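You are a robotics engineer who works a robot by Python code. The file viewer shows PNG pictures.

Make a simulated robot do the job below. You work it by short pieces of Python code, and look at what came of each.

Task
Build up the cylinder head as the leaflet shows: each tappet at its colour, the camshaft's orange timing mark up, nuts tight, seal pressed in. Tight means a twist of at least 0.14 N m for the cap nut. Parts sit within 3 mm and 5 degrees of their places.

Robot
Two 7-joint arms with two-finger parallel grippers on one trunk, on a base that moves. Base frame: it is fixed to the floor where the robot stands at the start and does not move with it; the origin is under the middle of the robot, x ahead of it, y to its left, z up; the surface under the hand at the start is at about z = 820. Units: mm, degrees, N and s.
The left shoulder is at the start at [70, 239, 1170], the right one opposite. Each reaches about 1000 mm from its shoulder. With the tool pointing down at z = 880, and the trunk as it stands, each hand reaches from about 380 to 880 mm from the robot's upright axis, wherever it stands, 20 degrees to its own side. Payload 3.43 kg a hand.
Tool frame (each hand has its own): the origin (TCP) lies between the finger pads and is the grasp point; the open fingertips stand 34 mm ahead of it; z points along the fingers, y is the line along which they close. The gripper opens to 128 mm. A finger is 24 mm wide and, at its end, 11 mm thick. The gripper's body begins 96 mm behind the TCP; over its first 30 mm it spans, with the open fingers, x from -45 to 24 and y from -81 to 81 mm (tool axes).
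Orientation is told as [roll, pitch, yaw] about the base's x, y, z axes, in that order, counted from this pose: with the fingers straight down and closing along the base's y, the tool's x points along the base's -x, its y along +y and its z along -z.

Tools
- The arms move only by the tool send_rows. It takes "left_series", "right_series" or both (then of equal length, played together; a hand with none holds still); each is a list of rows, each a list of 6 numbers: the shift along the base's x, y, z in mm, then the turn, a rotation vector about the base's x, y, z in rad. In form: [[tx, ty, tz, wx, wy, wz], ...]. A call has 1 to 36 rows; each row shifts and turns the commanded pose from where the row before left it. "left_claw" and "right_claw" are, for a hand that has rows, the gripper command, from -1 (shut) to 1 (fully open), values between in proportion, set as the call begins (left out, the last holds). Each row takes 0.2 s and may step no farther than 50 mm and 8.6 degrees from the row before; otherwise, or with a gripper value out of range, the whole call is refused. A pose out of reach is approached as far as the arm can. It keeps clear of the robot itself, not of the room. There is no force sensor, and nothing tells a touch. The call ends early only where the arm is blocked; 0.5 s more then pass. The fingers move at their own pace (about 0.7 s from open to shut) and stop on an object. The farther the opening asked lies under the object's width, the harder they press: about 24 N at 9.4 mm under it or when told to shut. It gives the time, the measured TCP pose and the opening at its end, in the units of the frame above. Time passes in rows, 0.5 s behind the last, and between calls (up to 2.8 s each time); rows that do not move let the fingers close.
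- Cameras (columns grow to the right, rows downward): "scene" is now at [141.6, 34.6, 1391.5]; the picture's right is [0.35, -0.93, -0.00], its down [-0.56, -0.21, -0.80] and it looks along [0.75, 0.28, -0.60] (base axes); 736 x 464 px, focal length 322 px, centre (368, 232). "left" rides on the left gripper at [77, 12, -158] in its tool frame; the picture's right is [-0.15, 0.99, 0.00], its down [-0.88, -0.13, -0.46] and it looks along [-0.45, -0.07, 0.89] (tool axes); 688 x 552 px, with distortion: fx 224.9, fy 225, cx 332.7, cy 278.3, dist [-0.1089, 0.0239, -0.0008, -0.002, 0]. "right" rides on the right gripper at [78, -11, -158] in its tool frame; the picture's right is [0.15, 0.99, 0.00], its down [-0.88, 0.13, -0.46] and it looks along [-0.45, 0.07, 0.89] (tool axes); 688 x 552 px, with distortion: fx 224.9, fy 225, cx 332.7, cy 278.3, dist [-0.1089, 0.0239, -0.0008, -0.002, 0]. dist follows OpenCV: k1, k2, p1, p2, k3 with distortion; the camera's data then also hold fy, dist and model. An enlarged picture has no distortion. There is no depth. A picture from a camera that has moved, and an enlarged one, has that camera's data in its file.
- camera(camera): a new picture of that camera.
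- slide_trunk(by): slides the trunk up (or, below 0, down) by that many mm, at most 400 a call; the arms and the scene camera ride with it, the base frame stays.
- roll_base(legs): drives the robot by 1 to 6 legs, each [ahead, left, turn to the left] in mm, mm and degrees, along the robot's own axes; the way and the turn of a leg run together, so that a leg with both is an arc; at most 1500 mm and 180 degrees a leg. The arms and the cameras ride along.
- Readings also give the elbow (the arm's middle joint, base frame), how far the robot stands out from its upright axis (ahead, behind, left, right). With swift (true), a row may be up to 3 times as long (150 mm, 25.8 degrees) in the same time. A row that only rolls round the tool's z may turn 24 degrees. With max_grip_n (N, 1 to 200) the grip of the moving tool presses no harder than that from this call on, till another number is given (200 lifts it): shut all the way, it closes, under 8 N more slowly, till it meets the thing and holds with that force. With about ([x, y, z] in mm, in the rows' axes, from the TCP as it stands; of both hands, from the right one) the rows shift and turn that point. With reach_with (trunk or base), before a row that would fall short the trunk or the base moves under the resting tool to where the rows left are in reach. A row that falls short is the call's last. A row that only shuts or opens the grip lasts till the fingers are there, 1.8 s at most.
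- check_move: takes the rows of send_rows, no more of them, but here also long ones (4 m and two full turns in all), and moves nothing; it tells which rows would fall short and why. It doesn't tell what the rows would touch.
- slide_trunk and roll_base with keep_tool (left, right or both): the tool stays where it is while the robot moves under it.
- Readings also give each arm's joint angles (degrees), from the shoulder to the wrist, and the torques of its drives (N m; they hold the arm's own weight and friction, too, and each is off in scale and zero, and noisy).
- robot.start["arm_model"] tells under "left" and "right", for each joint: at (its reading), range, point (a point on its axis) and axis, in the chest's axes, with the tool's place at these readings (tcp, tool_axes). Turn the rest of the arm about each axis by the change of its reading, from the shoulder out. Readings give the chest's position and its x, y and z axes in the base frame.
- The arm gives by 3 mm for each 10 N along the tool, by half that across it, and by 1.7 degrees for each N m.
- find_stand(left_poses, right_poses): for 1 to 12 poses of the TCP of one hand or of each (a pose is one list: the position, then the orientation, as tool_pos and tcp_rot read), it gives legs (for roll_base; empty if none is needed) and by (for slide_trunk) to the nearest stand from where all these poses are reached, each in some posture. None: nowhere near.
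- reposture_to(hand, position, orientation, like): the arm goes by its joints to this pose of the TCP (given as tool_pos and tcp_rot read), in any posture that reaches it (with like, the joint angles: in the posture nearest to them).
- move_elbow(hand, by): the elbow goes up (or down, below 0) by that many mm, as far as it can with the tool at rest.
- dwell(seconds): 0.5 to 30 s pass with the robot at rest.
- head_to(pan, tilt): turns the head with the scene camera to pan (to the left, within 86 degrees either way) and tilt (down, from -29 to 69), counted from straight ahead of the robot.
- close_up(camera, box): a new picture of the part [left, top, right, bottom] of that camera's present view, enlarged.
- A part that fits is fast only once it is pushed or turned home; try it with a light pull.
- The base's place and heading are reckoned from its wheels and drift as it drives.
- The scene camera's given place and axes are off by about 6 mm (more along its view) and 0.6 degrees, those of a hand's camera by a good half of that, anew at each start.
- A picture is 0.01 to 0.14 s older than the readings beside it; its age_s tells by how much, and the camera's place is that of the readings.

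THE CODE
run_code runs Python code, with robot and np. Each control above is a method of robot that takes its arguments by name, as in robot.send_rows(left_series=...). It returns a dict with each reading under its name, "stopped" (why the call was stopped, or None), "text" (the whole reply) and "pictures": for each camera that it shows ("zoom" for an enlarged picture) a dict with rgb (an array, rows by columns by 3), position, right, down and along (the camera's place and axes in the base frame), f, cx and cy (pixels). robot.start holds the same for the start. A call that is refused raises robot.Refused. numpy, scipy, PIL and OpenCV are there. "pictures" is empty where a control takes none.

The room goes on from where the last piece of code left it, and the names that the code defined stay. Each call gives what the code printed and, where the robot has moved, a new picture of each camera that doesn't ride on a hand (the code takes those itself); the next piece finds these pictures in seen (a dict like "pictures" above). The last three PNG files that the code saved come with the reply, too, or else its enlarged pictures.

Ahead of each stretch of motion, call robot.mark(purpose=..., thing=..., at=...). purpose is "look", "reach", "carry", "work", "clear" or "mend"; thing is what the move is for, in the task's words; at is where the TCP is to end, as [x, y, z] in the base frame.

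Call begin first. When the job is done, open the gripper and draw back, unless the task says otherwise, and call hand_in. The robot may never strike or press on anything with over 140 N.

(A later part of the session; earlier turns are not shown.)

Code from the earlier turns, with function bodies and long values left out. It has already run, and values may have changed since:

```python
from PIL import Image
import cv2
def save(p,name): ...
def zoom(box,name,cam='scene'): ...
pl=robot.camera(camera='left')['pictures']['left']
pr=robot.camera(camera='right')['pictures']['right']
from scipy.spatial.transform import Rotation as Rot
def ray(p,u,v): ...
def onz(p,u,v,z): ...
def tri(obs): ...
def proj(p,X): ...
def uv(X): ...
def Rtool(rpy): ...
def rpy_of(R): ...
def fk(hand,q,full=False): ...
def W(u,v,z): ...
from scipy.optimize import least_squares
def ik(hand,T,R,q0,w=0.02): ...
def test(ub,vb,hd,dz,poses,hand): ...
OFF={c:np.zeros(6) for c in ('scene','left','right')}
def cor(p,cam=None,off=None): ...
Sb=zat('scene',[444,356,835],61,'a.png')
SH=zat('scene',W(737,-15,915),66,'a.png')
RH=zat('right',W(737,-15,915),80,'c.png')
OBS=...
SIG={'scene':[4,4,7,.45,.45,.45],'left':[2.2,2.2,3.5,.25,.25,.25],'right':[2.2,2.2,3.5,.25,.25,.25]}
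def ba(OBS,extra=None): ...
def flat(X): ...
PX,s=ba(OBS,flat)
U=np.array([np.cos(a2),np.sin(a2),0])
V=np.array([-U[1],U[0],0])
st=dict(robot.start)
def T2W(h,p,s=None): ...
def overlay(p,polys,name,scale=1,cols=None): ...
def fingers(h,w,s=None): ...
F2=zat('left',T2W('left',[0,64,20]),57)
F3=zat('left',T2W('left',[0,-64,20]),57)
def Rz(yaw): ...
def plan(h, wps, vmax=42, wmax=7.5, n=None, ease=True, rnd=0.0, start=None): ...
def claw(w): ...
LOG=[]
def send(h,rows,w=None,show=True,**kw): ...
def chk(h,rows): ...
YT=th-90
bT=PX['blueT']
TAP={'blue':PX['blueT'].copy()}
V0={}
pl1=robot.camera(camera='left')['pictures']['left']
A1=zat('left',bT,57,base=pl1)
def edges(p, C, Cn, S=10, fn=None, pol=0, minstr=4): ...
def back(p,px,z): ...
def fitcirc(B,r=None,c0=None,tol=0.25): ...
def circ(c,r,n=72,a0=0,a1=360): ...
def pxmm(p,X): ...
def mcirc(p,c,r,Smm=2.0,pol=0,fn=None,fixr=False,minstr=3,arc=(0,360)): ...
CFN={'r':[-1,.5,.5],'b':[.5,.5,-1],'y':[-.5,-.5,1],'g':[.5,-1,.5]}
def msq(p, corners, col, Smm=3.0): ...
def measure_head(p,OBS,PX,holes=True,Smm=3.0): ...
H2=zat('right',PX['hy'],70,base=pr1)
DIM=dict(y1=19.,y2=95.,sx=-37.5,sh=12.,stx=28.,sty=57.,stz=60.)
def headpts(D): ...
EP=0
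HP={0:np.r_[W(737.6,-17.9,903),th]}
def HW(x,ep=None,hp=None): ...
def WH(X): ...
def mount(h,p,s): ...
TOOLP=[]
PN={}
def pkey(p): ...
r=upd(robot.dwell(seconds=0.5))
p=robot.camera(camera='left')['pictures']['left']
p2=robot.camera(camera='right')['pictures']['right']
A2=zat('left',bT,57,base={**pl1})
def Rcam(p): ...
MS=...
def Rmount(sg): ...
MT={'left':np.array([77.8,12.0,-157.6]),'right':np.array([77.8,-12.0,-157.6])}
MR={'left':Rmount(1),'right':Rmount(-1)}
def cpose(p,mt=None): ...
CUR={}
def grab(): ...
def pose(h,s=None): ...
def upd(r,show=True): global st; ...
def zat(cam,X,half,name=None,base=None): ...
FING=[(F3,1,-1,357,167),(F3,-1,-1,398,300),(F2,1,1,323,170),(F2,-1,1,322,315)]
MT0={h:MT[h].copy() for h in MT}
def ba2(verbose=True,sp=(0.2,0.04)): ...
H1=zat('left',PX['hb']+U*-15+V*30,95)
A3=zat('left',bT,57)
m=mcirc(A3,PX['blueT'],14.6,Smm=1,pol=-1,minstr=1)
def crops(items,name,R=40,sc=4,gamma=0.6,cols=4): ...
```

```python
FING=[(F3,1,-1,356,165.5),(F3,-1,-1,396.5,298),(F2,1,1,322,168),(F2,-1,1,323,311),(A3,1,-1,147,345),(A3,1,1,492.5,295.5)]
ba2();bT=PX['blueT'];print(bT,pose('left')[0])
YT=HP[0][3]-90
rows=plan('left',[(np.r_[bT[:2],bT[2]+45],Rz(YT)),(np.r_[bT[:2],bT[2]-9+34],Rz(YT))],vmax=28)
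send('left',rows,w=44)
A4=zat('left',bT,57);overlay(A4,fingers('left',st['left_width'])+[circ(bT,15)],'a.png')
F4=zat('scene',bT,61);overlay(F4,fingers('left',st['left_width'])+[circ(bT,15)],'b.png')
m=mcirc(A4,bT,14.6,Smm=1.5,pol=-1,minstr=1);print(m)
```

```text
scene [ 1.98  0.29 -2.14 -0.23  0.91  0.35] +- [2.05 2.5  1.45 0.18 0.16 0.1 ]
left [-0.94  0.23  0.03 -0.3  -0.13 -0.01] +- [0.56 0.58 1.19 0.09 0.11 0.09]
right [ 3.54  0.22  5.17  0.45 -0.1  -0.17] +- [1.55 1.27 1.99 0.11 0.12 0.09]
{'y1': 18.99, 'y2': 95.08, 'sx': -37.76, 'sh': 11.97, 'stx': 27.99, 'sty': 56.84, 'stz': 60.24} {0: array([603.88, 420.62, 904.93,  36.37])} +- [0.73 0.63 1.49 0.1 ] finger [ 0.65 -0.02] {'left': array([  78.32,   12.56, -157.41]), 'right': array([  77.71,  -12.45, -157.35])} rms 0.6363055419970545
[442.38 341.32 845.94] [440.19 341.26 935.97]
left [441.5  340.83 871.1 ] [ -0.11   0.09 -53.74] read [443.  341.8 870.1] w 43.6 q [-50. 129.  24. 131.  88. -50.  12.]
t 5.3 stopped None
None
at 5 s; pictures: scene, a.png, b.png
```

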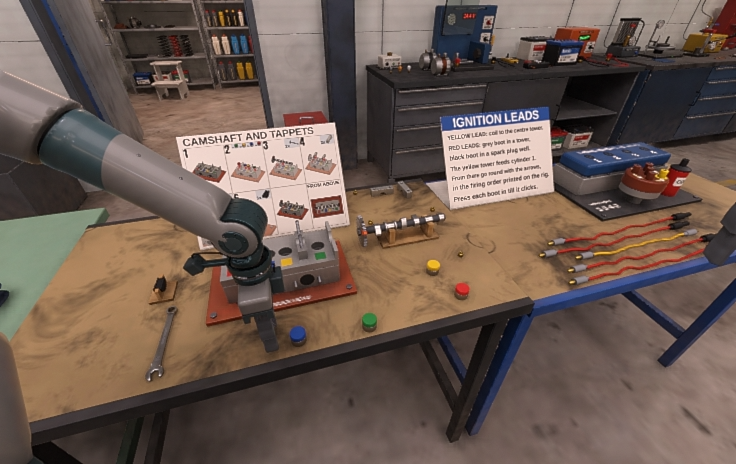

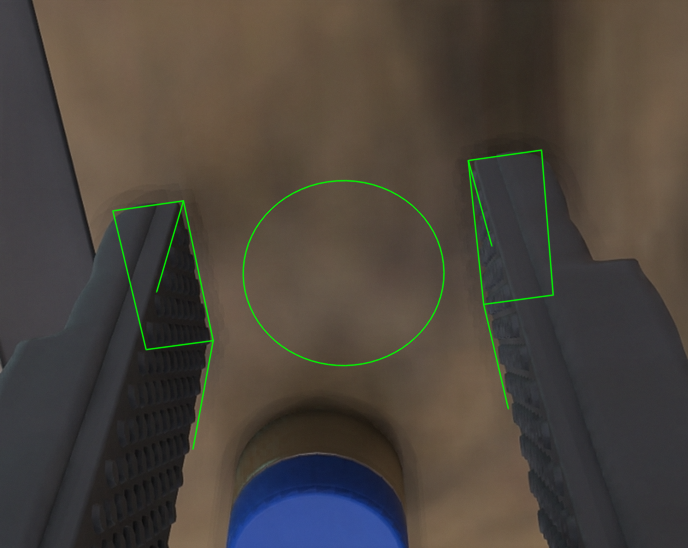

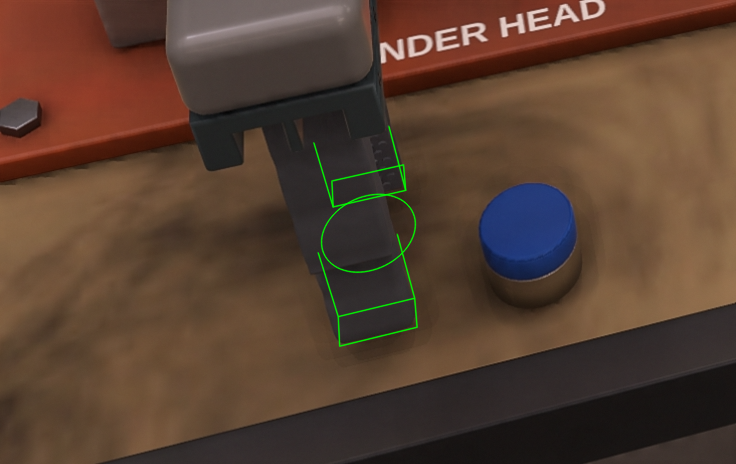

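```python
for k in ('blueT',): OBS['blueT0']=OBS.pop(k)
g=onz(cor(F4),527,222,bT[2]);print(g,uv(g)-uv(bT))
A5=zat('left',g,57);m=mcirc(A5,g,14.6,Smm=2.5,pol=-1,minstr=1);print(m)
m2=mcirc(A5,m[0]-[0,0,.7],15.3,fn=CFN['b'],arc=(YT-80,YT+80));print(m2)
overlay(A5,fingers('left',st['left_width'])+[circ(m[0],m[1])],'a.png')
t,R=pose('left');print('in tool',R.T@(m[0]-t))
print(st['text'])
```

```text
[463.64 294.22 845.94] [-10.76 -50.55   0.  ]
(array([463.24, 292.65, 845.94]), np.float64(14.324022647237092), 67)
(array([463.3 , 292.41, 845.24]), np.float64(15.339052384063207), 72)
in tool [-51.74 -10.91  25.1 ]
t: 5.3
left_tool_pos: [443.0, 341.8, 870.1]
left_tcp_rot: [-0.1, -0.1, -53.7]
left_width: 43.6
left_joint angles: [-50.5, 128.8, 24.3, 130.7, 88.1, -50.3, 12.5]
left_joint torques: [17.12, 7.22, 8.09, -1.69, -0.16, 0.3, 0.08]
left_elbow: [302.2, 564.0, 1322.9]
right_tool_pos: [558.6, -331.6, 1165.7]
right_tcp_rot: [-0.1, 0.2, 0.0]
right_width: 128.0
right_joint angles: [116.7, 52.4, -91.4, 100.1, -70.1, 106.3, -129.6]
right_joint torques: [17.97, -7.13, 12.22, -3.58, -0.55, 0.31, 0.16]
right_elbow: [325.6, -558.2, 1300.3]
left joints allow a turn about the tool's z of: [180.0, -160.0]
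trunk travel left (down, up): [-650.0, 290.0]
robot x, y, heading: [-1.0, -3.0, -0.1]
stands out: [614.0, 299.0, 652.0, 633.0]
chest position: [4.6, -0.3, 1169.0]
chest axes: [[1.0, 0.0, -0.0035], [0.0, 1.0, 0.0], [0.0035, 0.0, 1.0]]
head pan, tilt: [20.8, 36.4]
at 5 s; pictures: a.png
```

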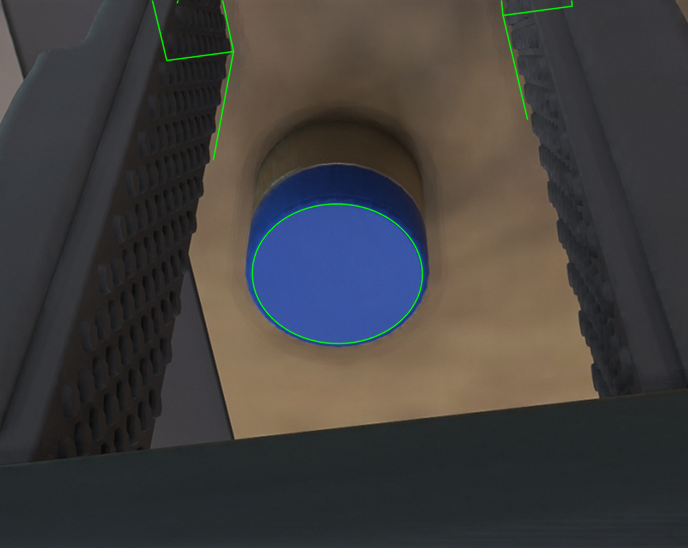

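```python
bT=m[0].copy();OBS['blueT']=[(A5,*proj(cor(A5),m[0])),(F4,527,222)]
tgt=np.r_[bT[:2],bT[2]-9+34]
robot.mark(purpose='mend',thing='blue tappet',at=[float(x) for x in tgt])
send('left',plan('left',[(tgt,Rz(YT))],vmax=30),w=50)
A6=zat('left',bT,57);m=mcirc(A6,bT,14.4,Smm=2.5,pol=-1,minstr=1);print(m)
overlay(A6,fingers('left',st['left_width'])+[circ(m[0],m[1])],'a.png')
t,R=pose('left');print('in tool',R.T@(m[0]-t))
```

```text
left [463.53 293.25 872.15] [ -0.07   0.11 -53.6 ] read [465.  293.9 869.9] w 49.9 q [-55. 137.  29. 128.  90. -48.  18.]
t 6.6 stopped None
(array([462.3 , 293.5 , 845.94]), np.float64(14.760362811091166), 66)
in tool [ 0.89 -0.81 26.21]
at 7 s; pictures: scene, a.png
```

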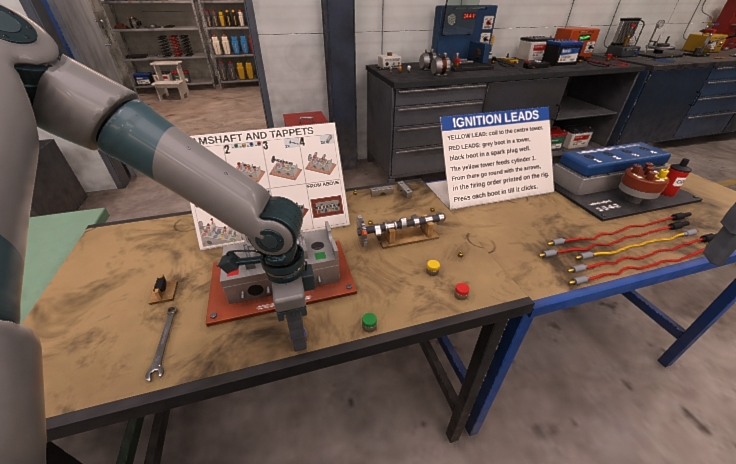

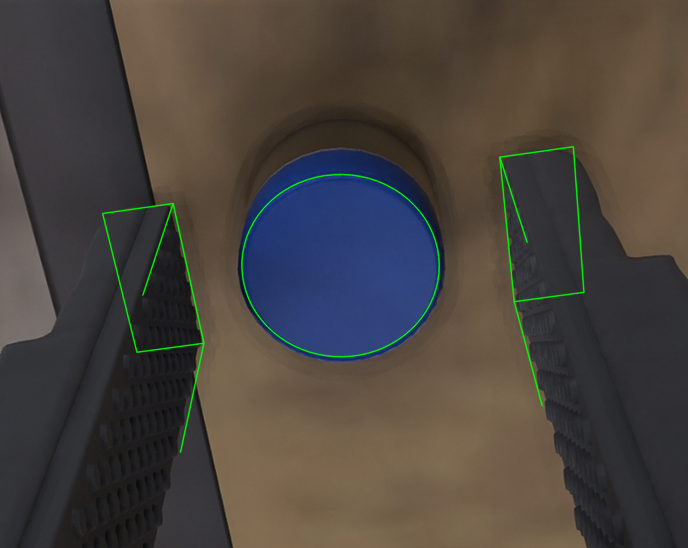

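```python
robot.mark(purpose='reach',thing='blue tappet',at=[float(x) for x in pose('left')[0]])
send('left',[[0]*6],w=0)
def tapp_in_tool(col,name=None,zt=26.):
    t,R=pose('left');g=t+R@[0,0,zt];A=zat('left',g,57)
    y=rpy_of(R)[2]
    # far rim of the coloured crown
    m=mcirc(A,g-[0,0,.7],15.3,Smm=3,fn=CFN[col],arc=(y-55,y+55),fixr=True)
    m2=mcirc(A,m[0]+[0,0,.7],14.4,Smm=.8,pol=-1,minstr=.7)
    if name: overlay(A,fingers('left',st['left_width'])+[circ(m[0],m[1]),circ(m[0]-[0,0,9.3],15.3,a0=y+110,a1=y+250),circ(m[0]-[0,0,25.3],15.,a0=y+110,a1=y+250)],name)
    print('in tool',R.T@(m[0]-t),m[2],None if m2 is None else (R.T@(m2[0]-t),m2[1:]))
    return A,R.T@(m[0]-t)
A7,off=tapp_in_tool('b','a.png')
```

```text
left [463.58 292.76 870.12] [ -0.18   0.08 -53.66] read [466.2 293.1 869.8] w 30.0 q [-55. 137.  30. 128.  90. -48.  18.]
t 7.2 stopped None
in tool [ 0.28 -0.2  26.7 ] 72 (array([ 0.53, -0.2 , 26.  ]), (np.float64(14.320984917631565), 66))
at 7 s; pictures: scene, a.png
```

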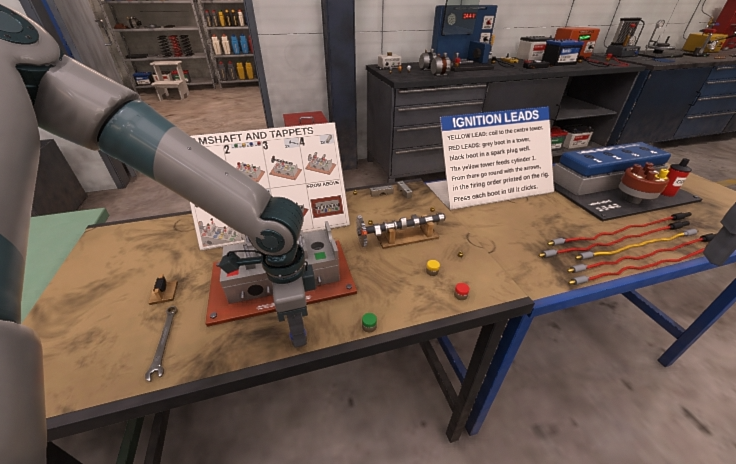

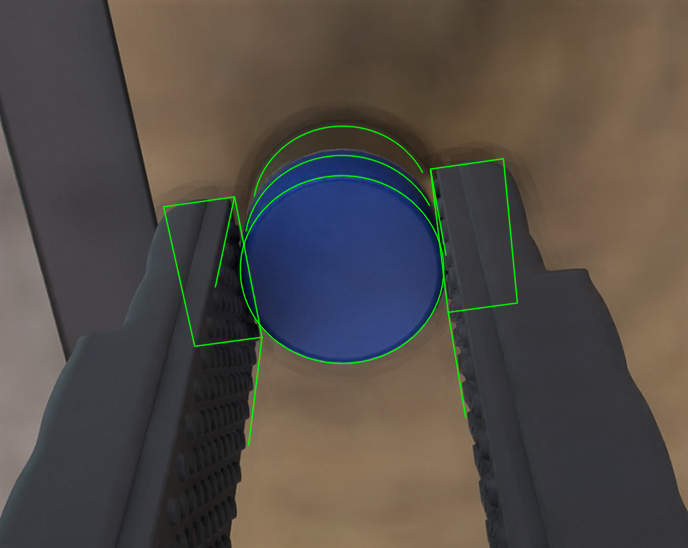

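```python
def cor(p,cam=None,off=None):
    cam=cam or p['cam'];o=(OFF[cam]+PN.get(pkey(p),0)) if off is None else off
    R=Rcam(p);R2=R@Rot.from_rotvec(np.radians(o[3:])).as_matrix()
    q=dict(p);q['position']=np.array(p['position'])+R@o[:3];q['right'],q['down'],q['along']=R2.T
    return q
def cposeN(p):
    return cpose(cor(p,off=PN.get(pkey(p),np.zeros(6))))
def pose(h,s=None):
    if s is None: return cposeN(CUR[h])
    if 'rgb' in s: return cposeN(s)
    return np.array(s[h+'_tool_pos'],float),Rtool(s[h+'_tcp_rot'])
READ={}
def fuse(h):
    # average the two noisy readings of the same pose
    p=CUR[h];k=pkey(p)
    if k in READ: return
    t,R=cpose(p);t2,R2=pose(h,st);Rm=Rot.from_rotvec(.5*Rot.from_matrix(R2@R.T).as_rotvec()).as_matrix()@R;tm=(t+t2)/2
    Rc=Rcam(p);READ[k]=np.r_[Rc.T@(tm+Rm@MT[h]-p['position']),np.degrees(Rot.from_matrix(Rc.T@Rm@MR[h]).as_rotvec())]
    PN.setdefault(k,READ[k].copy())
_grab=grab
def grab():
    _grab()
    for h in ('left','right'): fuse(h)
grab()
def pnp(cam,sp=(0.6,0.07),extra=()):
    k=pkey(CUR[cam]);H=headpts(DIM);ob=[(p,HW(H[n]),u,v) for n in OBS if n in H for p,u,v in OBS[n] if pkey(p)==k]+list(extra)
    m=READ.get(k,np.zeros(6))
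    def f(x): return np.r_[np.concatenate([(proj(cor(p,off=OFF[cam]+x),X)-[u,v])/.6 for p,X,u,v in ob]),(x-m)/np.repeat(sp,3)]
    s=least_squares(f,PN.get(k,np.zeros(6)),loss='soft_l1');PN[k]=s.x
    print('pnp',cam,len(ob),'pts',s.x-m,'rms',round(float(np.sqrt(np.mean(s.fun[:-6]**2)))*.6,2))
def locate(cam,cols='rbyg',half=57,save_=None):
    for c in cols:
        X=(PX[c+'FL']+PX[c+'BR'])/2*.6+PX['h'+c]*.4
        q=cor(CUR[cam]);u,v=proj(q,X)
        if (X-q['position'])@q['along']<20 or not(15<u<CUR[cam]['rgb'].shape[1]-15 and 15<v<CUR[cam]['rgb'].shape[0]-15): continue
        p=zat(cam,X,half);g=measure_head(p,OBS,PX,Smm=2.5)
    pnp(cam)
hz=HP[0][2]
t,R=pose('left');hov=HW([0,19,0])+[0,0,34+20+9]
robot.mark(purpose='carry',thing='blue tappet',at=[float(x) for x in hov-[0,0,27]])
rows=plan('left',[(t+[0,0,40],None),(HW([-120,-4,hov[2]-hz+8]),None),(HW([-40,17,hov[2]-hz+6]),None),(hov,Rz(YT))],rnd=.6)
send('left',rows)
locate('left');t,R=pose('left');print(WH(t),rpy_of(R))
A8,off=tapp_in_tool('b')
A9=zat('left',PX['hb']+[0,0,15],75);overlay(A9,[circ(PX['hb'],16),circ(t+R@off,15.3)]+[[PX[k]] for k in PX],'a.png')
F5=zat('scene',PX['hb']+[0,0,15],61,'b.png')
```

```text
left [591.45 436.02 968.48] [  0.17  -0.21 -53.67] read [591.8 435.3 968.6] w 30.0 q [-48. 129.  32.  98. 113. -65. -24.]
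t 9.4 stopped None
pnp left 7 pts [ 0.77  0.54 -1.   -0.03  0.04 -0.03] rms 0.42
[-0.02 19.55 64.73] [  0.19  -0.24 -53.63]
in tool [ 0.22 -0.15 26.7 ] 72 (array([ 0.01, -0.32, 26.  ]), (np.float64(14.801026031550169), 50))
at 9 s; pictures: scene, a.png, b.png
```

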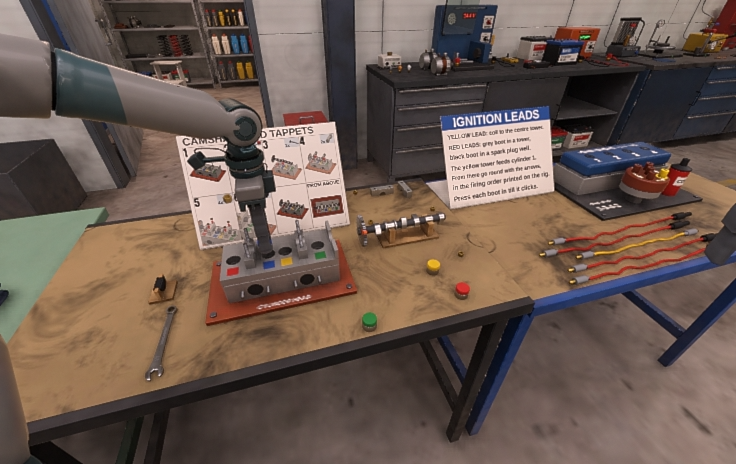

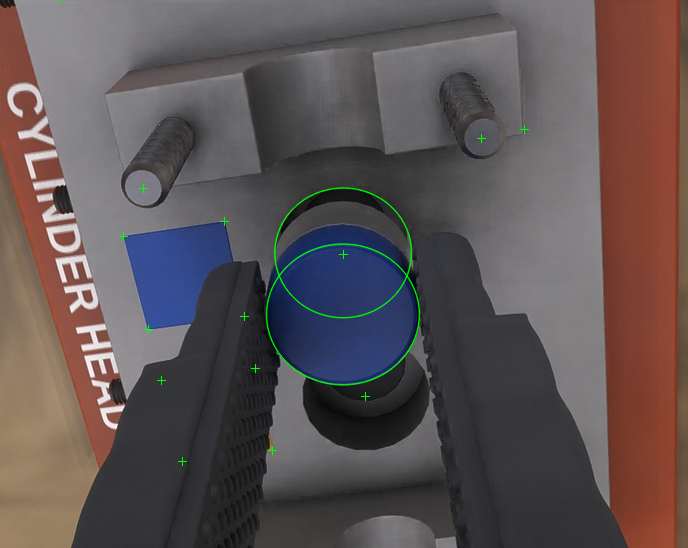

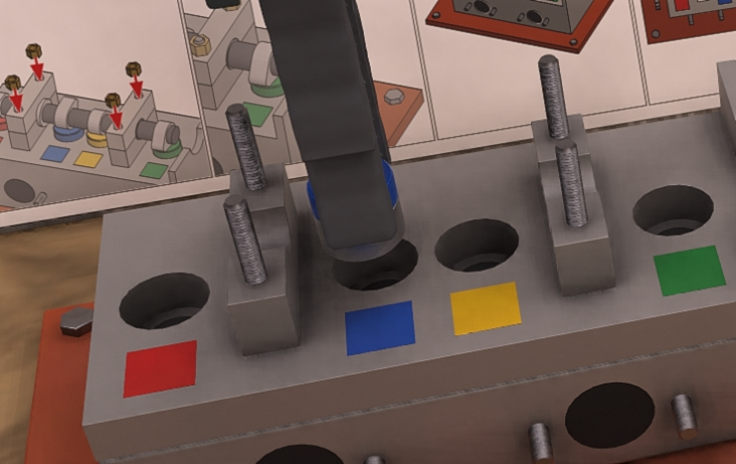

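```python
def addstud(p,k,Smm=1.5):
    for pol in (-1,1):
        m=mcirc(p,PX[k],3.2,Smm=Smm,pol=pol,minstr=2)
        if m and m[2]>55 and 2.8<m[1]<3.7:
            OBS[k]=[o for o in OBS[k] if o[0] is not p]+[(p,*proj(cor(p),m[0]))];print(k,WH(m[0]),round(m[1],2),m[2]);return True
    return False
for k in ('s1F','s1B'): addstud(zat('left',PX[k],57),k)
TOOLP=[(A8,*proj(cor(A8),t+R@off),26.7)]
import inspect
ba2_=ba2
def ba2(verbose=True): 
    return ba2_(verbose,sp=(0.7,0.07))
ba2(2)
t,R=pose('left');print(WH(t),rpy_of(R))
overlay(H1,[circ(PX['hr']-[0,0,d],16) for d in (0,16,20)]+[circ(PX['hb']-[0,0,d],16) for d in (0,16,20)],'a.png',cols=[(0,255,0),(255,0,0),(0,255,255)])
b0=PX['blueT0'] if 'blueT0' in PX else None;print(b0)
overlay(Sb,[circ(b0-[0,0,d],15.3) for d in (.7,12,26)],'b.png',scale=1.5)
```

```text
s1F [-27.94  56.99  60.24] 2.99 72
s1B [28.29 56.96 60.24] 3.0 66
scene [ 1.73  0.61 -1.58 -0.2   0.89  0.35] +- [2.22 2.5  2.08 0.19 0.18 0.12]
left [-0.21  0.3   0.11 -0.25 -0.09 -0.02] +- [0.46 0.47 1.28 0.09 0.1  0.1 ]
right [ 3.89  0.69  5.35  0.49 -0.11 -0.18] +- [2.16 1.44 2.19 0.12 0.13 0.11]
{'y1': 19.02, 'y2': 95.07, 'sx': -37.87, 'sh': 11.98, 'stx': 28.08, 'sty': 56.91, 'stz': 60.23} {0: array([604.1 , 421.38, 904.38,  36.38])} +- [0.77 0.72 1.59 0.11] finger [0.77 0.  ] {'left': array([  78.59,   11.8 , -157.95]), 'right': array([  77.71,  -12.45, -157.35])} rms 0.6136783686346418
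left [ 403.6  411.6 1093.4] [-0.43 -0.53  0.17  0.01 -0.04 -0.  ]
left [ 405.7  411.4 1028.6] [-0.08 -0.09  0.01  0.   -0.    0.  ]
left [ 460.2  483.9 1336.4] [-0.17  0.07  0.15 -0.03  0.   -0.01]
left [ 554.1  507.5 1125.5] [ 0.34  0.71 -0.46 -0.01  0.03  0.01]
right [ 481.9 -343.5 1323.4] [-0.22  0.15 -0.07  0.03  0.04  0.02]
right [ 590.7  -68.1 1322.3] [ 0.49 -0.08  0.2  -0.01 -0.05 -0.03]
scene [ 140.8   32.6 1391.5] [ 0.06 -0.1   0.04  0.01  0.01  0.  ]
scene [ 141.6   34.6 1391.5] [-0.01  0.12 -0.06 -0.02  0.    0.01]
[-0.26 19.31 64.18] [  0.18  -0.23 -53.65]
[442.49 341.97 845.43]
at 9 s; pictures: a.png, b.png
```

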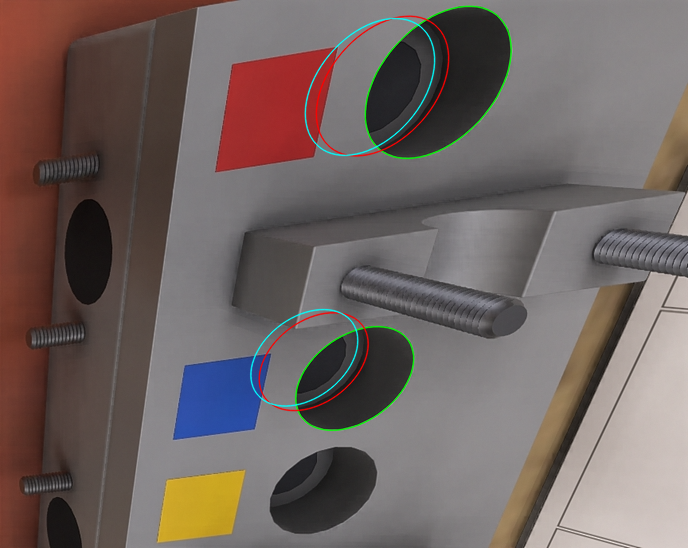

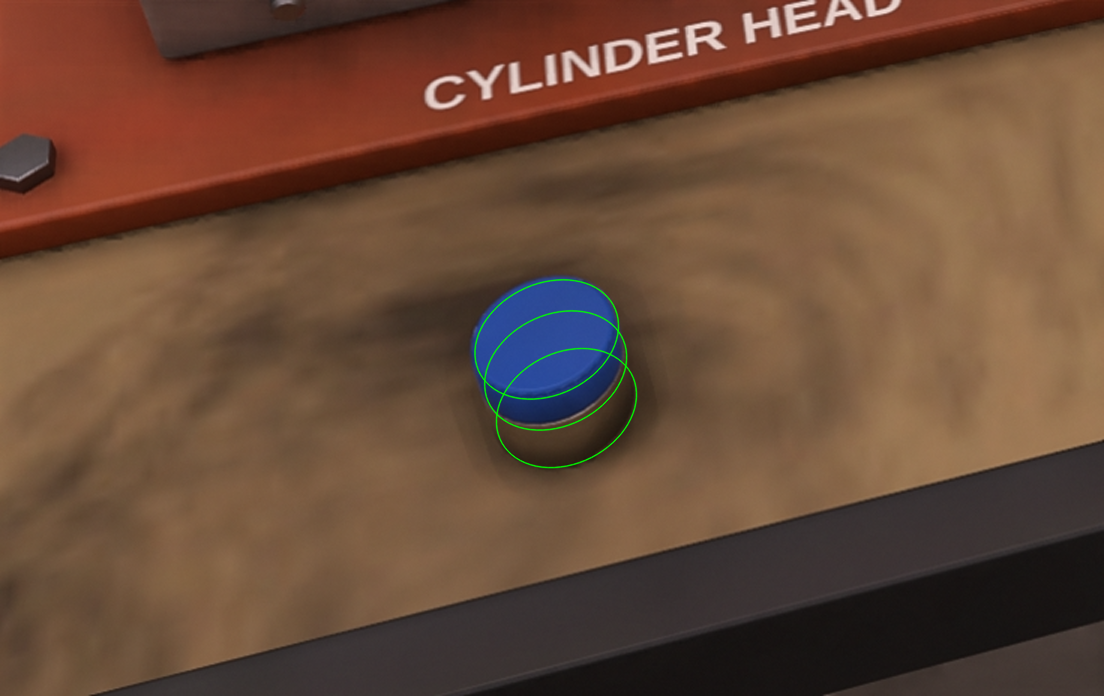

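```python
A8,off=tapp_in_tool('b')
def insert_tappet(c,off,zt=35.8):
    Rg=Rz(HP[EP][3]-90);o=Rg@np.r_[off[:2],0];t,R=pose('left')
    tgt=PX['h'+c]-o+[0,0,zt];mid=np.r_[tgt[:2],t[2]-5]
    rows=plan('left',[(mid,Rg)],n=1)+plan('left',[(tgt,Rg)],n=3,start=(mid,Rg))
    send('left',rows);locate('left');t,R=pose('left');print('TCP in head',WH(t))
insert_tappet('b',off)
A8,off2=tapp_in_tool('b','a.png');F5=zat('scene',PX['hb']+[0,0,15],61,'b.png')
```

```text
in tool [ 0.2  -0.07 26.7 ] 72 (array([ 0.  , -0.14, 26.  ]), (np.float64(14.870713564405472), 55))
left [594.31 435.01 939.53] [  0.21  -0.1  -53.69] read [594.3 434.9 939.9] w 30.0 q [-52. 129.  32.  98. 112. -62. -24.]
t 10.8 stopped None
pnp left 8 pts [-0.24 -0.7  -1.12 -0.01 -0.01  0.08] rms 0.38
TCP in head [ 0.09 17.91 35.84]
in tool [ 0.27 -0.06 26.7 ] 72 (array([ 0.6 , -0.15, 26.  ]), (np.float64(14.399566918302645), 68))
at 11 s; pictures: scene, a.png, b.png
```

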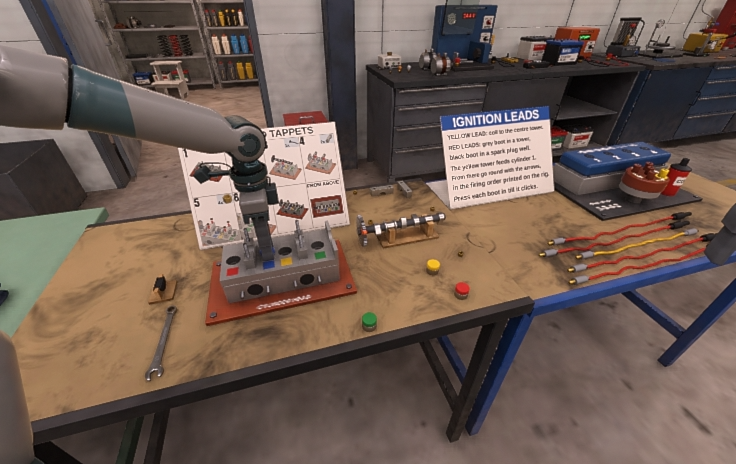

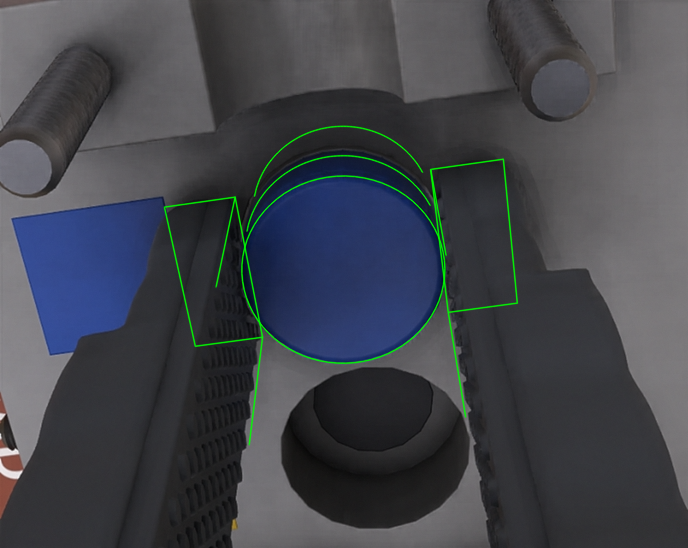

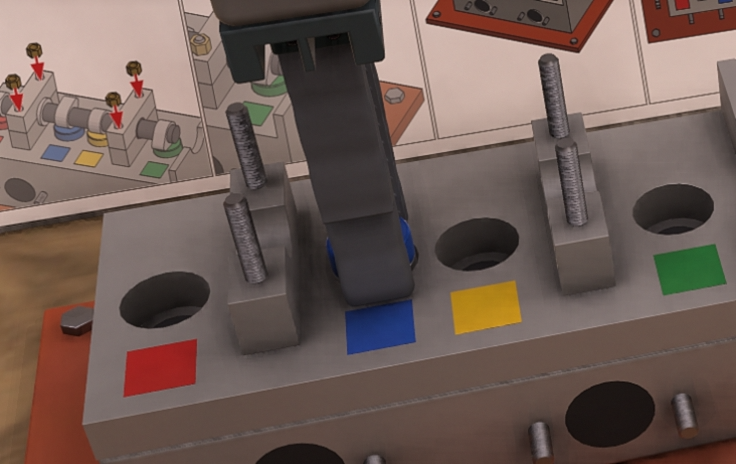

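```python
def blobtop(p,X,col,r=15.3):
    # centre of a tappet's top from the far rim of its crown
    d=X-p['position'];y=np.degrees(np.arctan2(d[1],d[0]))
    m=mcirc(p,X-[0,0,.7],r,Smm=5,fn=CFN[col],arc=(y-88,y+88),fixr=True)
    m=mcirc(p,m[0],r,Smm=1.5,fn=CFN[col],arc=(y-88,y+88),fixr=True)
    return m[0]+[0,0,.7],m[2]
ZT=HP[0][2]-59
for k in ('green','yellow','red'):
    ob=[]
    for cam in ('scene','left','right'):
        p=V0[cam,k]
        try:
            c,n=blobtop(p,np.r_[TAP[k][:2],ZT],k[0]);print(k,cam,c,n)
            if n>55: ob.append((p,*proj(cor(p),c)))
        except Exception as e: print(k,cam,'none')
    p=zat('right',np.r_[TAP[k][:2],ZT],57);c,n=blobtop(p,np.r_[TAP[k][:2],ZT],k[0]);print(k,'right now',c,n);ob.append((p,*proj(cor(p),c)))
    OBS[k+'T']=ob;X,res=tri([(cor(p),u,v) for p,u,v in ob]);print(X,res);TAP[k]=X
```

```text
green scene [546.03 171.98 845.38] 72
green left [545.39 170.93 845.38] 72
green right [544.55 173.3  845.38] 72
green right now [544.27 172.89 845.38] 72
[544.71 171.89 846.9 ] [0.35, 0.41, 0.59, 0.74]
yellow scene [759.03  77.7  845.38] 72
yellow left [758.1   76.84 845.38] 29
yellow right [756.72  79.27 845.38] 72
yellow right now [755.55  78.03 845.38] 72
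[755.79  77.79 847.19] [0.85, 0.92, 1.3]
red scene [702.45  -0.51 845.38] 72
red left [701.48  -1.18 845.38] 72
red right [700.38   1.29 845.38] 72
red right now [699.43   0.64 845.38] 72
[700.02   0.29 846.93] [0.89, 0.67, 0.78, 1.24]
at 11 s; pictures: 133_zoom.png, 134_zoom.png, 135_zoom.png
```

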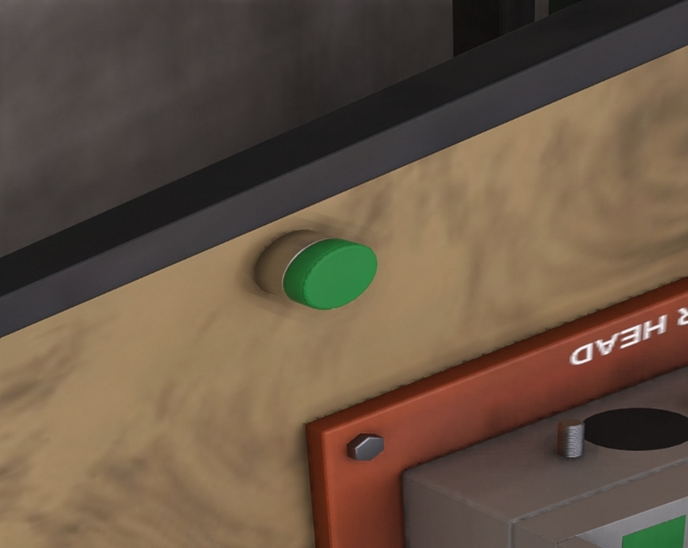

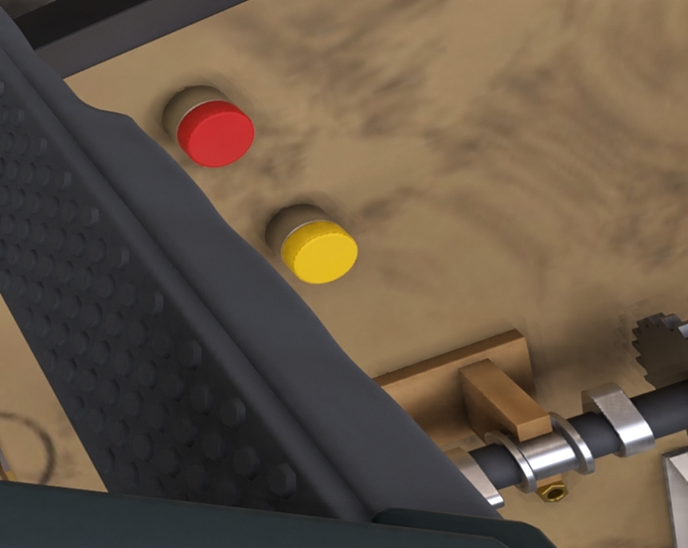

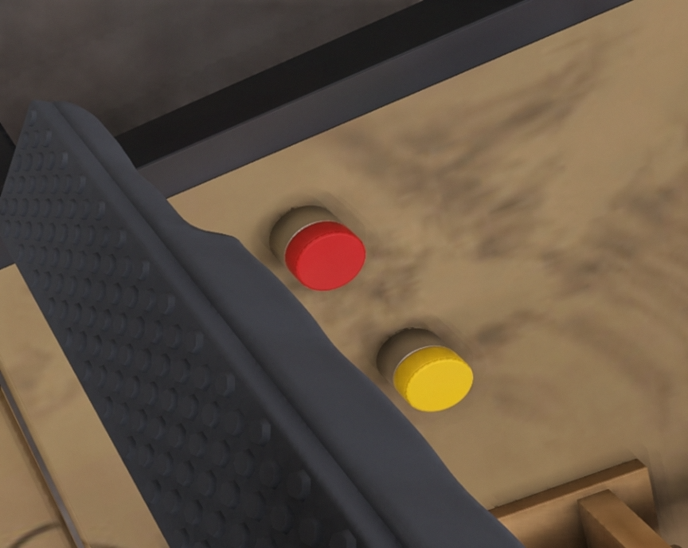

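```python
ZT=846.0;ZG=ZT-7.5+34
def release_and_reach(done,nxt,via=[]):
    t,R=pose('left');g=np.r_[TAP[nxt][:2],ZG];up=np.r_[t[:2],HP[EP][2]+112]
    robot.mark(purpose='clear',thing=done+' tappet',at=[float(x) for x in up])
    send('left',[[0]*6],w=52,show=False)
    robot.mark(purpose='reach',thing=nxt+' tappet',at=[float(x) for x in g])
    d=g-up;d[2]=0;L=np.linalg.norm(d)
    rows=plan('left',[(up,None)]+via+[(g+[0,0,45],None),(g,Rz(HP[EP][3]-90))],rnd=.7,start=(t,R))
    send('left',rows)
def check_tappet(k,name='a.png'):
    X=np.r_[TAP[k][:2],ZT];A=zat('left',X,57);t,R=pose('left')
    try:
        c,n=blobtop(A,X,k[0]);o=R.T@(c-t);print(k,c,n,'in tool',o);overlay(A,fingers('left',st['left_width'])+[circ(c-[0,0,.7],15.3)],name);return o,n
    except Exception as e: print('not found',e);save(A,name);return None,0
holes_open='ryg'
release_and_reach('blue','green',via=[(HW([-110,-70,108]),None)])
o,n=check_tappet('green');F5=zat('scene',PX['hb']+[0,0,15],61,'b.png')
```

```text
left [544.06 177.21 911.24] [  0.05  -0.02 -53.6 ] read [543.7 177.1 910.5] w 52.1 q [-65. 147.  53. 115. 100. -61.  18.]
right [ 558.76 -332.9  1164.89] [-0.07  0.12 -0.04] read [ 558.7 -333.6 1164.7] w 128.0 q [ 117.   52.  -91.  100.  -70.  106. -130.]
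t 14.4 stopped None
green [544.69 171.25 846.  ] 72 in tool [-5.15 -3.09 65.24]
at 14 s; pictures: scene, a.png, b.png
```

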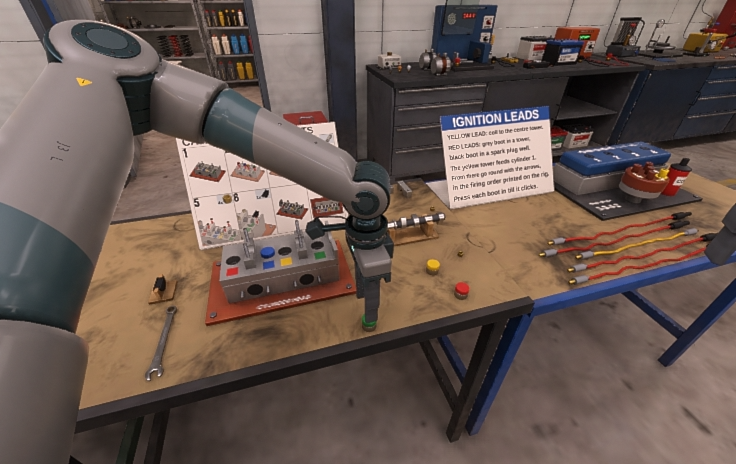

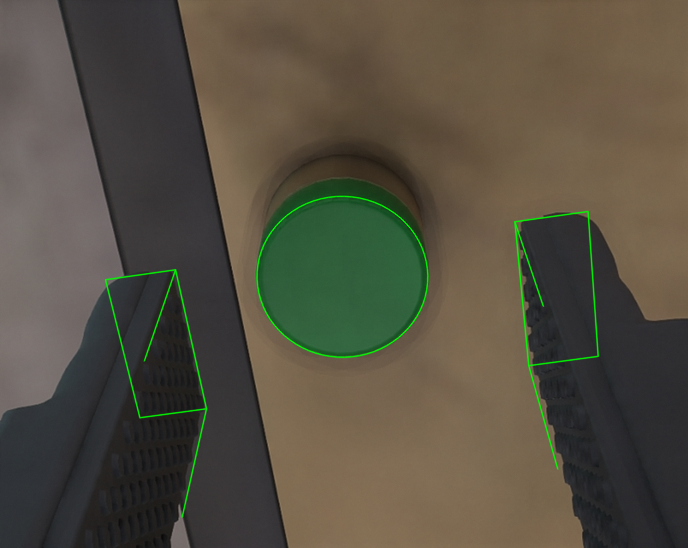

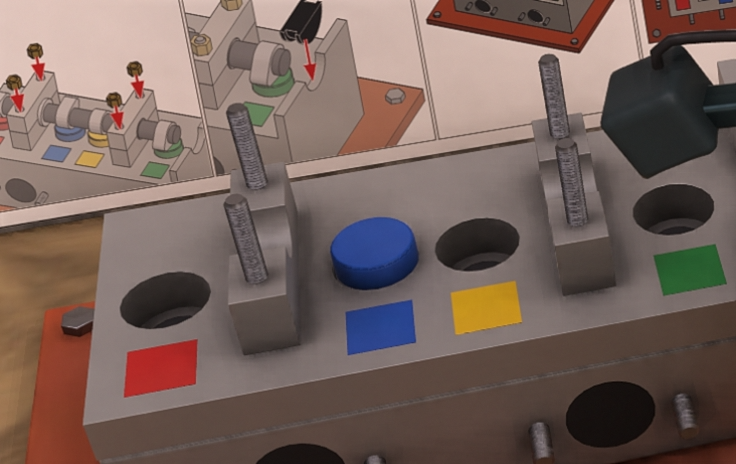

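```python
print(st['text'])
t,R=pose('left');g=np.r_[544.7,171.3,ZG]
chk('left',plan('left',[(g,None)]))
def testL(q0,dz,poses):
    for name,(T,R) in poses.items():
        q,e=ik('left',np.array(T)-np.array(st['chest position'])-[0,0,dz],R,np.array(q0,float));el=fk('left',q,True)[2][3]
        print('  ',name,np.round(q),round(e,1),'elbow',np.round(el+st['chest position']+[0,0,dz]))
LP={'green':(g,Rz(YT)),'yellow':(np.r_[TAP['yellow'][:2],ZG],Rz(YT)),'red':(np.r_[TAP['red'][:2],ZG],Rz(YT)),'hr':(HW([0,95,36]),Rz(YT)),'hg':(HW([0,-95,36]),Rz(YT)),
'cam':(W(817,-330,870)-[0,0,0],Rot.from_rotvec(-V*np.radians(45)).as_matrix()@Rz(YT))}
for dz in (0,-100,-200): print(dz);testL(st['left_joint angles'],dz,LP)
print('other');testL([85,10,90,100,90,85,0],0,LP)
```

```text
t: 14.4
left_tool_pos: [543.7, 177.1, 910.5]
left_tcp_rot: [0.0, 0.0, -53.6]
left_width: 52.1
left_joint angles: [-65.4, 146.9, 52.8, 114.6, 100.5, -61.2, 18.5]
left_joint torques: [23.17, -0.24, 10.28, -2.5, -0.07, 0.31, -0.03]
left_elbow: [413.9, 446.3, 1304.8]
left hand out of reach, approached as far as the arm can: row 11 (row 11: joint 1, 2 at its end (1 is at the shoulder); short by 26.0 mm and 0.0 degrees)
right_tool_pos: [558.7, -333.6, 1164.7]
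right_tcp_rot: [-0.1, 0.2, 0.0]
right_width: 128.0
right_joint angles: [116.8, 52.4, -91.3, 100.2, -70.0, 106.4, -129.5]
right_joint torques: [17.18, -8.14, 11.99, -4.08, -0.58, 0.25, 0.14]
right_elbow: [326.2, -559.5, 1297.2]
left joints allow a turn about the tool's z of: [190.0, -150.0]
trunk travel left (down, up): [-650.0, 290.0]
robot x, y, heading: [-1.0, -3.0, -0.1]
stands out: [614.0, 299.0, 534.0, 634.0]
chest position: [4.7, -0.0, 1168.4]
chest axes: [[1.0, 0.0, -0.004], [0.0, 1.0, 0.0006], [0.004, -0.0006, 1.0]]
head pan, tilt: [20.8, 36.4]
left hand would fall short: row 1, 2, 3 (row 1: joint 1, 2 at its end (1 is at the shoulder); short by 7.0 mm and 0.0 degrees; another posture of the arm reaches the last pose; with reach_with the robot looks for a place from which the rows are in reach)
0
   green [-66. 147.  47. 115.  98. -54.  19.] 20.6 elbow [ 419.  451. 1302.]
   yellow [-66. 147.  50.  98. 106. -47.   1.] 166.9 elbow [ 419.  450. 1304.]
   red [-66. 147.  54. 107. 102. -46.  12.] 189.0 elbow [ 419.  449. 1306.]
   hr [-47. 119.  29. 100. 107. -66. -28.] 0.0 elbow [ 252.  603. 1303.]
   hg [-62. 141.  42.  88. 115. -64. -20.] 0.0 elbow [ 387.  490. 1312.]
   cam [-66. 147.  42.  98.  56. -50.  25.] 153.2 elbow [ 418.  453. 1300.]
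-100
   green [-62. 146.  57. 113. 107. -67.  16.] 0.1 elbow [ 404.  453. 1232.]
   yellow [-66. 147.  61.  94. 108. -59.  -0.] 138.6 elbow [ 418.  447. 1209.]
   red [-66. 147.  64. 103. 106. -57.  10.] 161.0 elbow [ 418.  446. 1211.]
   hr [-41. 118.  37.  98. 110. -81. -29.] 0.0 elbow [ 231.  607. 1218.]
   hg [-57. 139.  49.  85. 117. -76. -21.] 0.0 elbow [ 366.  498. 1241.]
   cam [-66. 147.  52.  95.  60. -59.  17.] 113.6 elbow [ 419.  449. 1205.]
-200
   green [-56. 145.  65. 110. 115. -78.  12.] 0.0 elbow [ 380.  461. 1166.]
   yellow [-66. 147.  72.  89. 109. -72.  -1.] 127.5 elbow [ 417.  445. 1115.]
   red [-66. 147.  75.  99. 108. -69.   9.] 149.4 elbow [ 417.  444. 1117.]
   hr [-35. 121.  41.  92. 115. -92. -32.] 0.0 elbow [ 224.  594. 1153.]
   hg [-53. 140.  57.  79. 119. -89. -23.] 0.0 elbow [ 356.  491. 1166.]
   cam [-66. 147.  64.  91.  63. -70.   8.] 90.2 elbow [ 418.  446. 1110.]
other
   green [119. -23. 147. 106.  71.  53.  65.] 88.6 elbow [ 434.   87. 1339.]
   yellow [101. -23. 147.  44.  42.  69. 122.] 25.6 elbow [ 469.   87. 1221.]
   red [ 84. -21.  89.   2.  89.  93. 146.] 70.6 elbow [ 479.  112. 1131.]
   hr [ 98. -14. 100. 100.  83.  81.  41.] 0.0 elbow [ 490.  169. 1226.]
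   hg [113. -20. 128.  88.  65.  64.  72.] 0.0 elbow [ 455.  113. 1312.]
   cam [100. -23. 147.  57.   2.  21. 149.] 35.4 elbow [ 470.   87. 1215.]
at 14 s; pictures: scene
```

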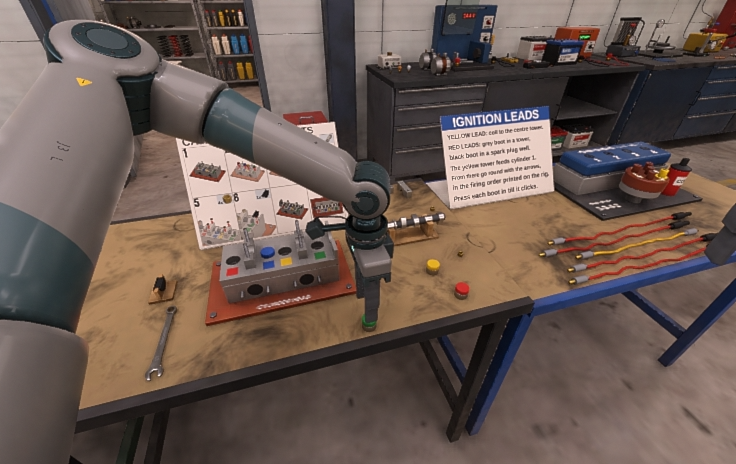

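```python
TAP['green']=np.array([544.7,171.3,ZT])
robot.mark(purpose='reach',thing='green tappet',at=[float(x) for x in g])
upd(robot.slide_trunk(by=-120,keep_tool='left'));print(st['chest position'])
o,n=check_tappet('green')
t,R=pose('left');X=t+R@o;g=np.r_[X[:2],ZG]
rows=plan('left',[(np.r_[g[:2],g[2]+20],Rz(YT)),(g,None)],vmax=30)
if 'every row' in chk('left',rows) and n>60:
    send('left',rows);o,n=check_tappet('green')
```

```text
left [544.38 176.99 912.1 ] [ -0.01  -0.1  -53.7 ] read [544.3 177.3 911.6] w 52.1 q [-56. 145.  60. 113. 112. -72.  13.]
right [ 558.75 -332.84 1046.28] [-0.12  0.16 -0.06] read [ 558.6 -332.9 1046. ] w 128.0 q [ 117.   52.  -92.  100.  -70.  106. -130.]
t 16.8 stopped None
[4.0, -0.3, 1050.3]
green [545.11 170.78 846.  ] 72 in tool [-5.32 -3.07 66.11]
every row is in reach
left [545.63 170.55 871.53] [ -0.01  -0.09 -53.63] read [545.4 170.  870.7] w 52.1 q [-59. 146.  57. 114. 109. -68.  15.]
t 17.9 stopped None
green [545.34 170.57 846.  ] 68 in tool [ 0.23 -0.21 25.53]
at 18 s; pictures: scene, a.png
```

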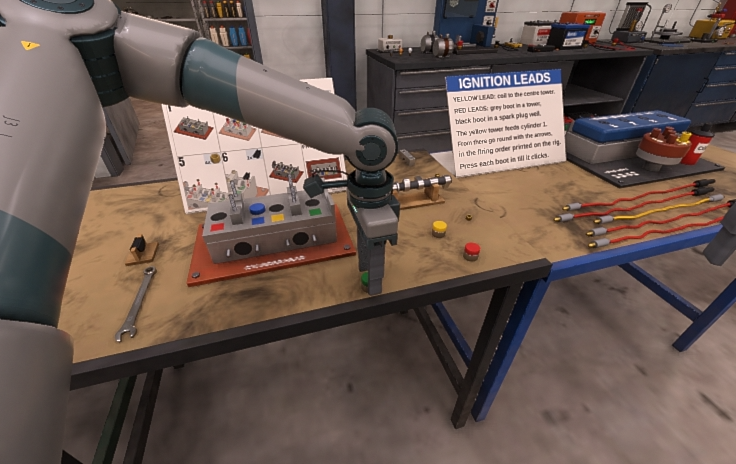

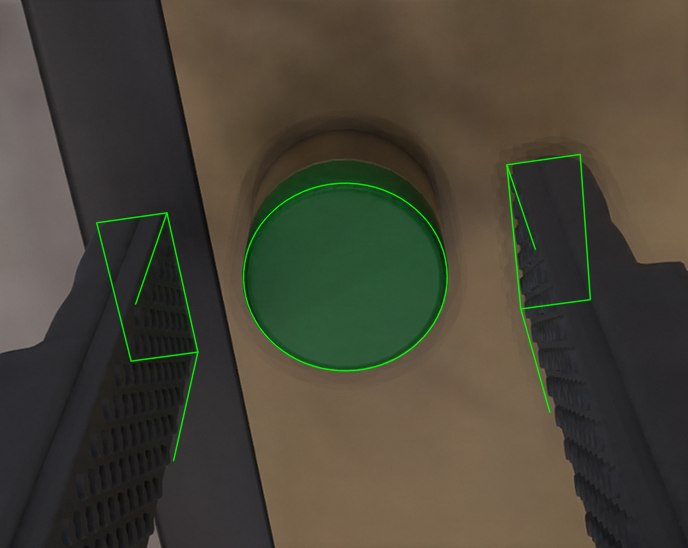

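```python
for nm,ob in {'wBL':[(SH,632,68),(RH,111,497)],'wBR':[(SH,646,66),(RH,96,502)],'wFL':[(SH,684,232),(RH,86,306),(H2,244,296)],'wFR':[(SH,703,229),(RH,72,309),(H2,226,306)],'nF':[(SH,667,170),(H2,223,364)],'nB':[(SH,667,118),(H2,234,441)]}.items():
    X,res=tri([(cor(p),u,v) for p,u,v in ob]);print(nm,WH(X),res)
send('left',[[0]*6],w=0)
A8,off=tapp_in_tool('g')
t,R=pose('left');hz=HP[0][2]
robot.mark(purpose='carry',thing='green tappet',at=[float(x) for x in HW([0,-95,36])])
rows=plan('left',[(t+[-3,4,45],None),(HW([-125,-120,90]),None),(HW([-70,-96,98]),None),(HW([0,-95,92]),None),(HW([0,-95,64]),Rz(YT))],rnd=.5,vmax=40)
chk('left',rows)
```

```text
wBL [  58.98 -125.78   24.69] [0.03, 0.03]
wBR [  59.94 -132.4    23.5 ] [0.36, 0.36]
wFL [ -59.16 -124.94   24.22] [0.41, 0.2, 0.22]
wFR [ -60.23 -132.77   25.42] [0.43, 1.57, 1.8]
nF [ -12.11 -127.13   19.58] [0.35, 0.35]
nB [  22.68 -134.07   28.21] [5.84, 5.84]
left [545.32 170.65 871.28] [ -0.03  -0.   -53.68] read [545.1 170.1 870.4] w 30.0 q [-59. 146.  57. 114. 109. -68.  15.]
t 18.6 stopped None
in tool [-0.4   0.01 26.7 ] 72 (array([-0.23, -0.01, 26.  ]), (np.float64(14.226383006052762), 71))
every row is in reach
at 19 s; pictures: scene, 165_zoom.png
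```

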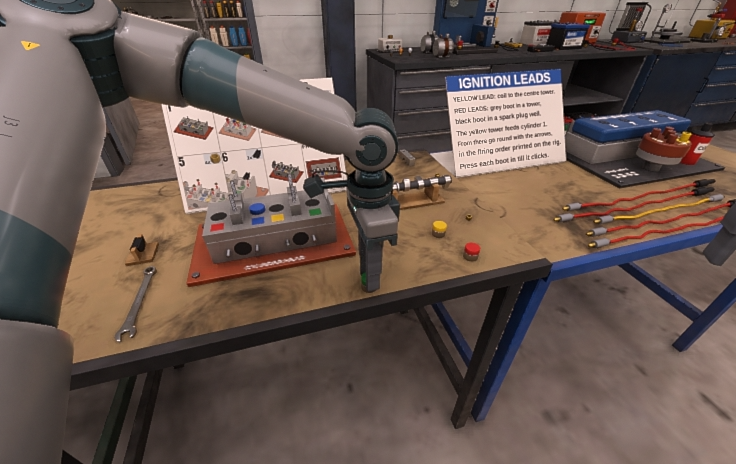

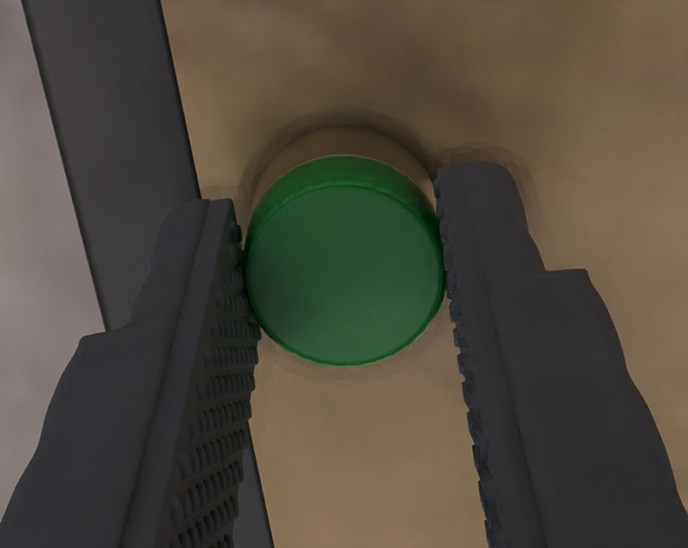

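```python
rows=plan('left',[(t+[-2,3,45],None),(HW([-125,-118,72]),None),(HW([-65,-96,76]),None),(HW([0,-95,64]),Rz(YT))],rnd=.5,vmax=40)
if 'every row' in chk('left',rows):
    send('left',rows);locate('left')
    for k in ('s2F','s2B'): addstud(zat('left',PX[k],57),k)
    pnp('left');t,R=pose('left');print(WH(t),rpy_of(R));A8,off=tapp_in_tool('g')
    A9=zat('left',PX['hg']+[0,0,15],75);overlay(A9,[circ(PX['hg'],16),circ(t+R@off,15.3)]+[[PX[k]] for k in PX],'a.png')
```

```text
every row is in reach
left [660.36 344.64 968.01] [ -0.1   -0.02 -53.66] read [660.7 345.3 967.6] w 30.0 q [-56. 138.  58.  84. 115. -85. -20.]
right [ 559.81 -331.71 1045.5 ] [-0.04  0.12 -0.05] read [ 559.5 -331.7 1045.5] w 128.0 q [ 117.   52.  -92.  100.  -70.  106. -130.]
t 20.9 stopped None
pnp left 10 pts [ 0.93 -0.8  -1.02  0.03  0.02  0.02] rms 0.21
s2F [-28.14 -57.22  60.23] 2.99 72
s2B [ 28.14 -57.26  60.23] 3.0 58
pnp left 12 pts [ 0.87 -1.38 -0.91 -0.08  0.03 -0.01] rms 0.38
[  0.94 -93.88  63.91] [ -0.09  -0.1  -53.64]
in tool [-0.43 -0.07 26.7 ] 72 (array([-0.22, -0.06, 26.  ]), (np.float64(14.257571120363329), 64))
at 21 s; pictures: scene, a.png
```

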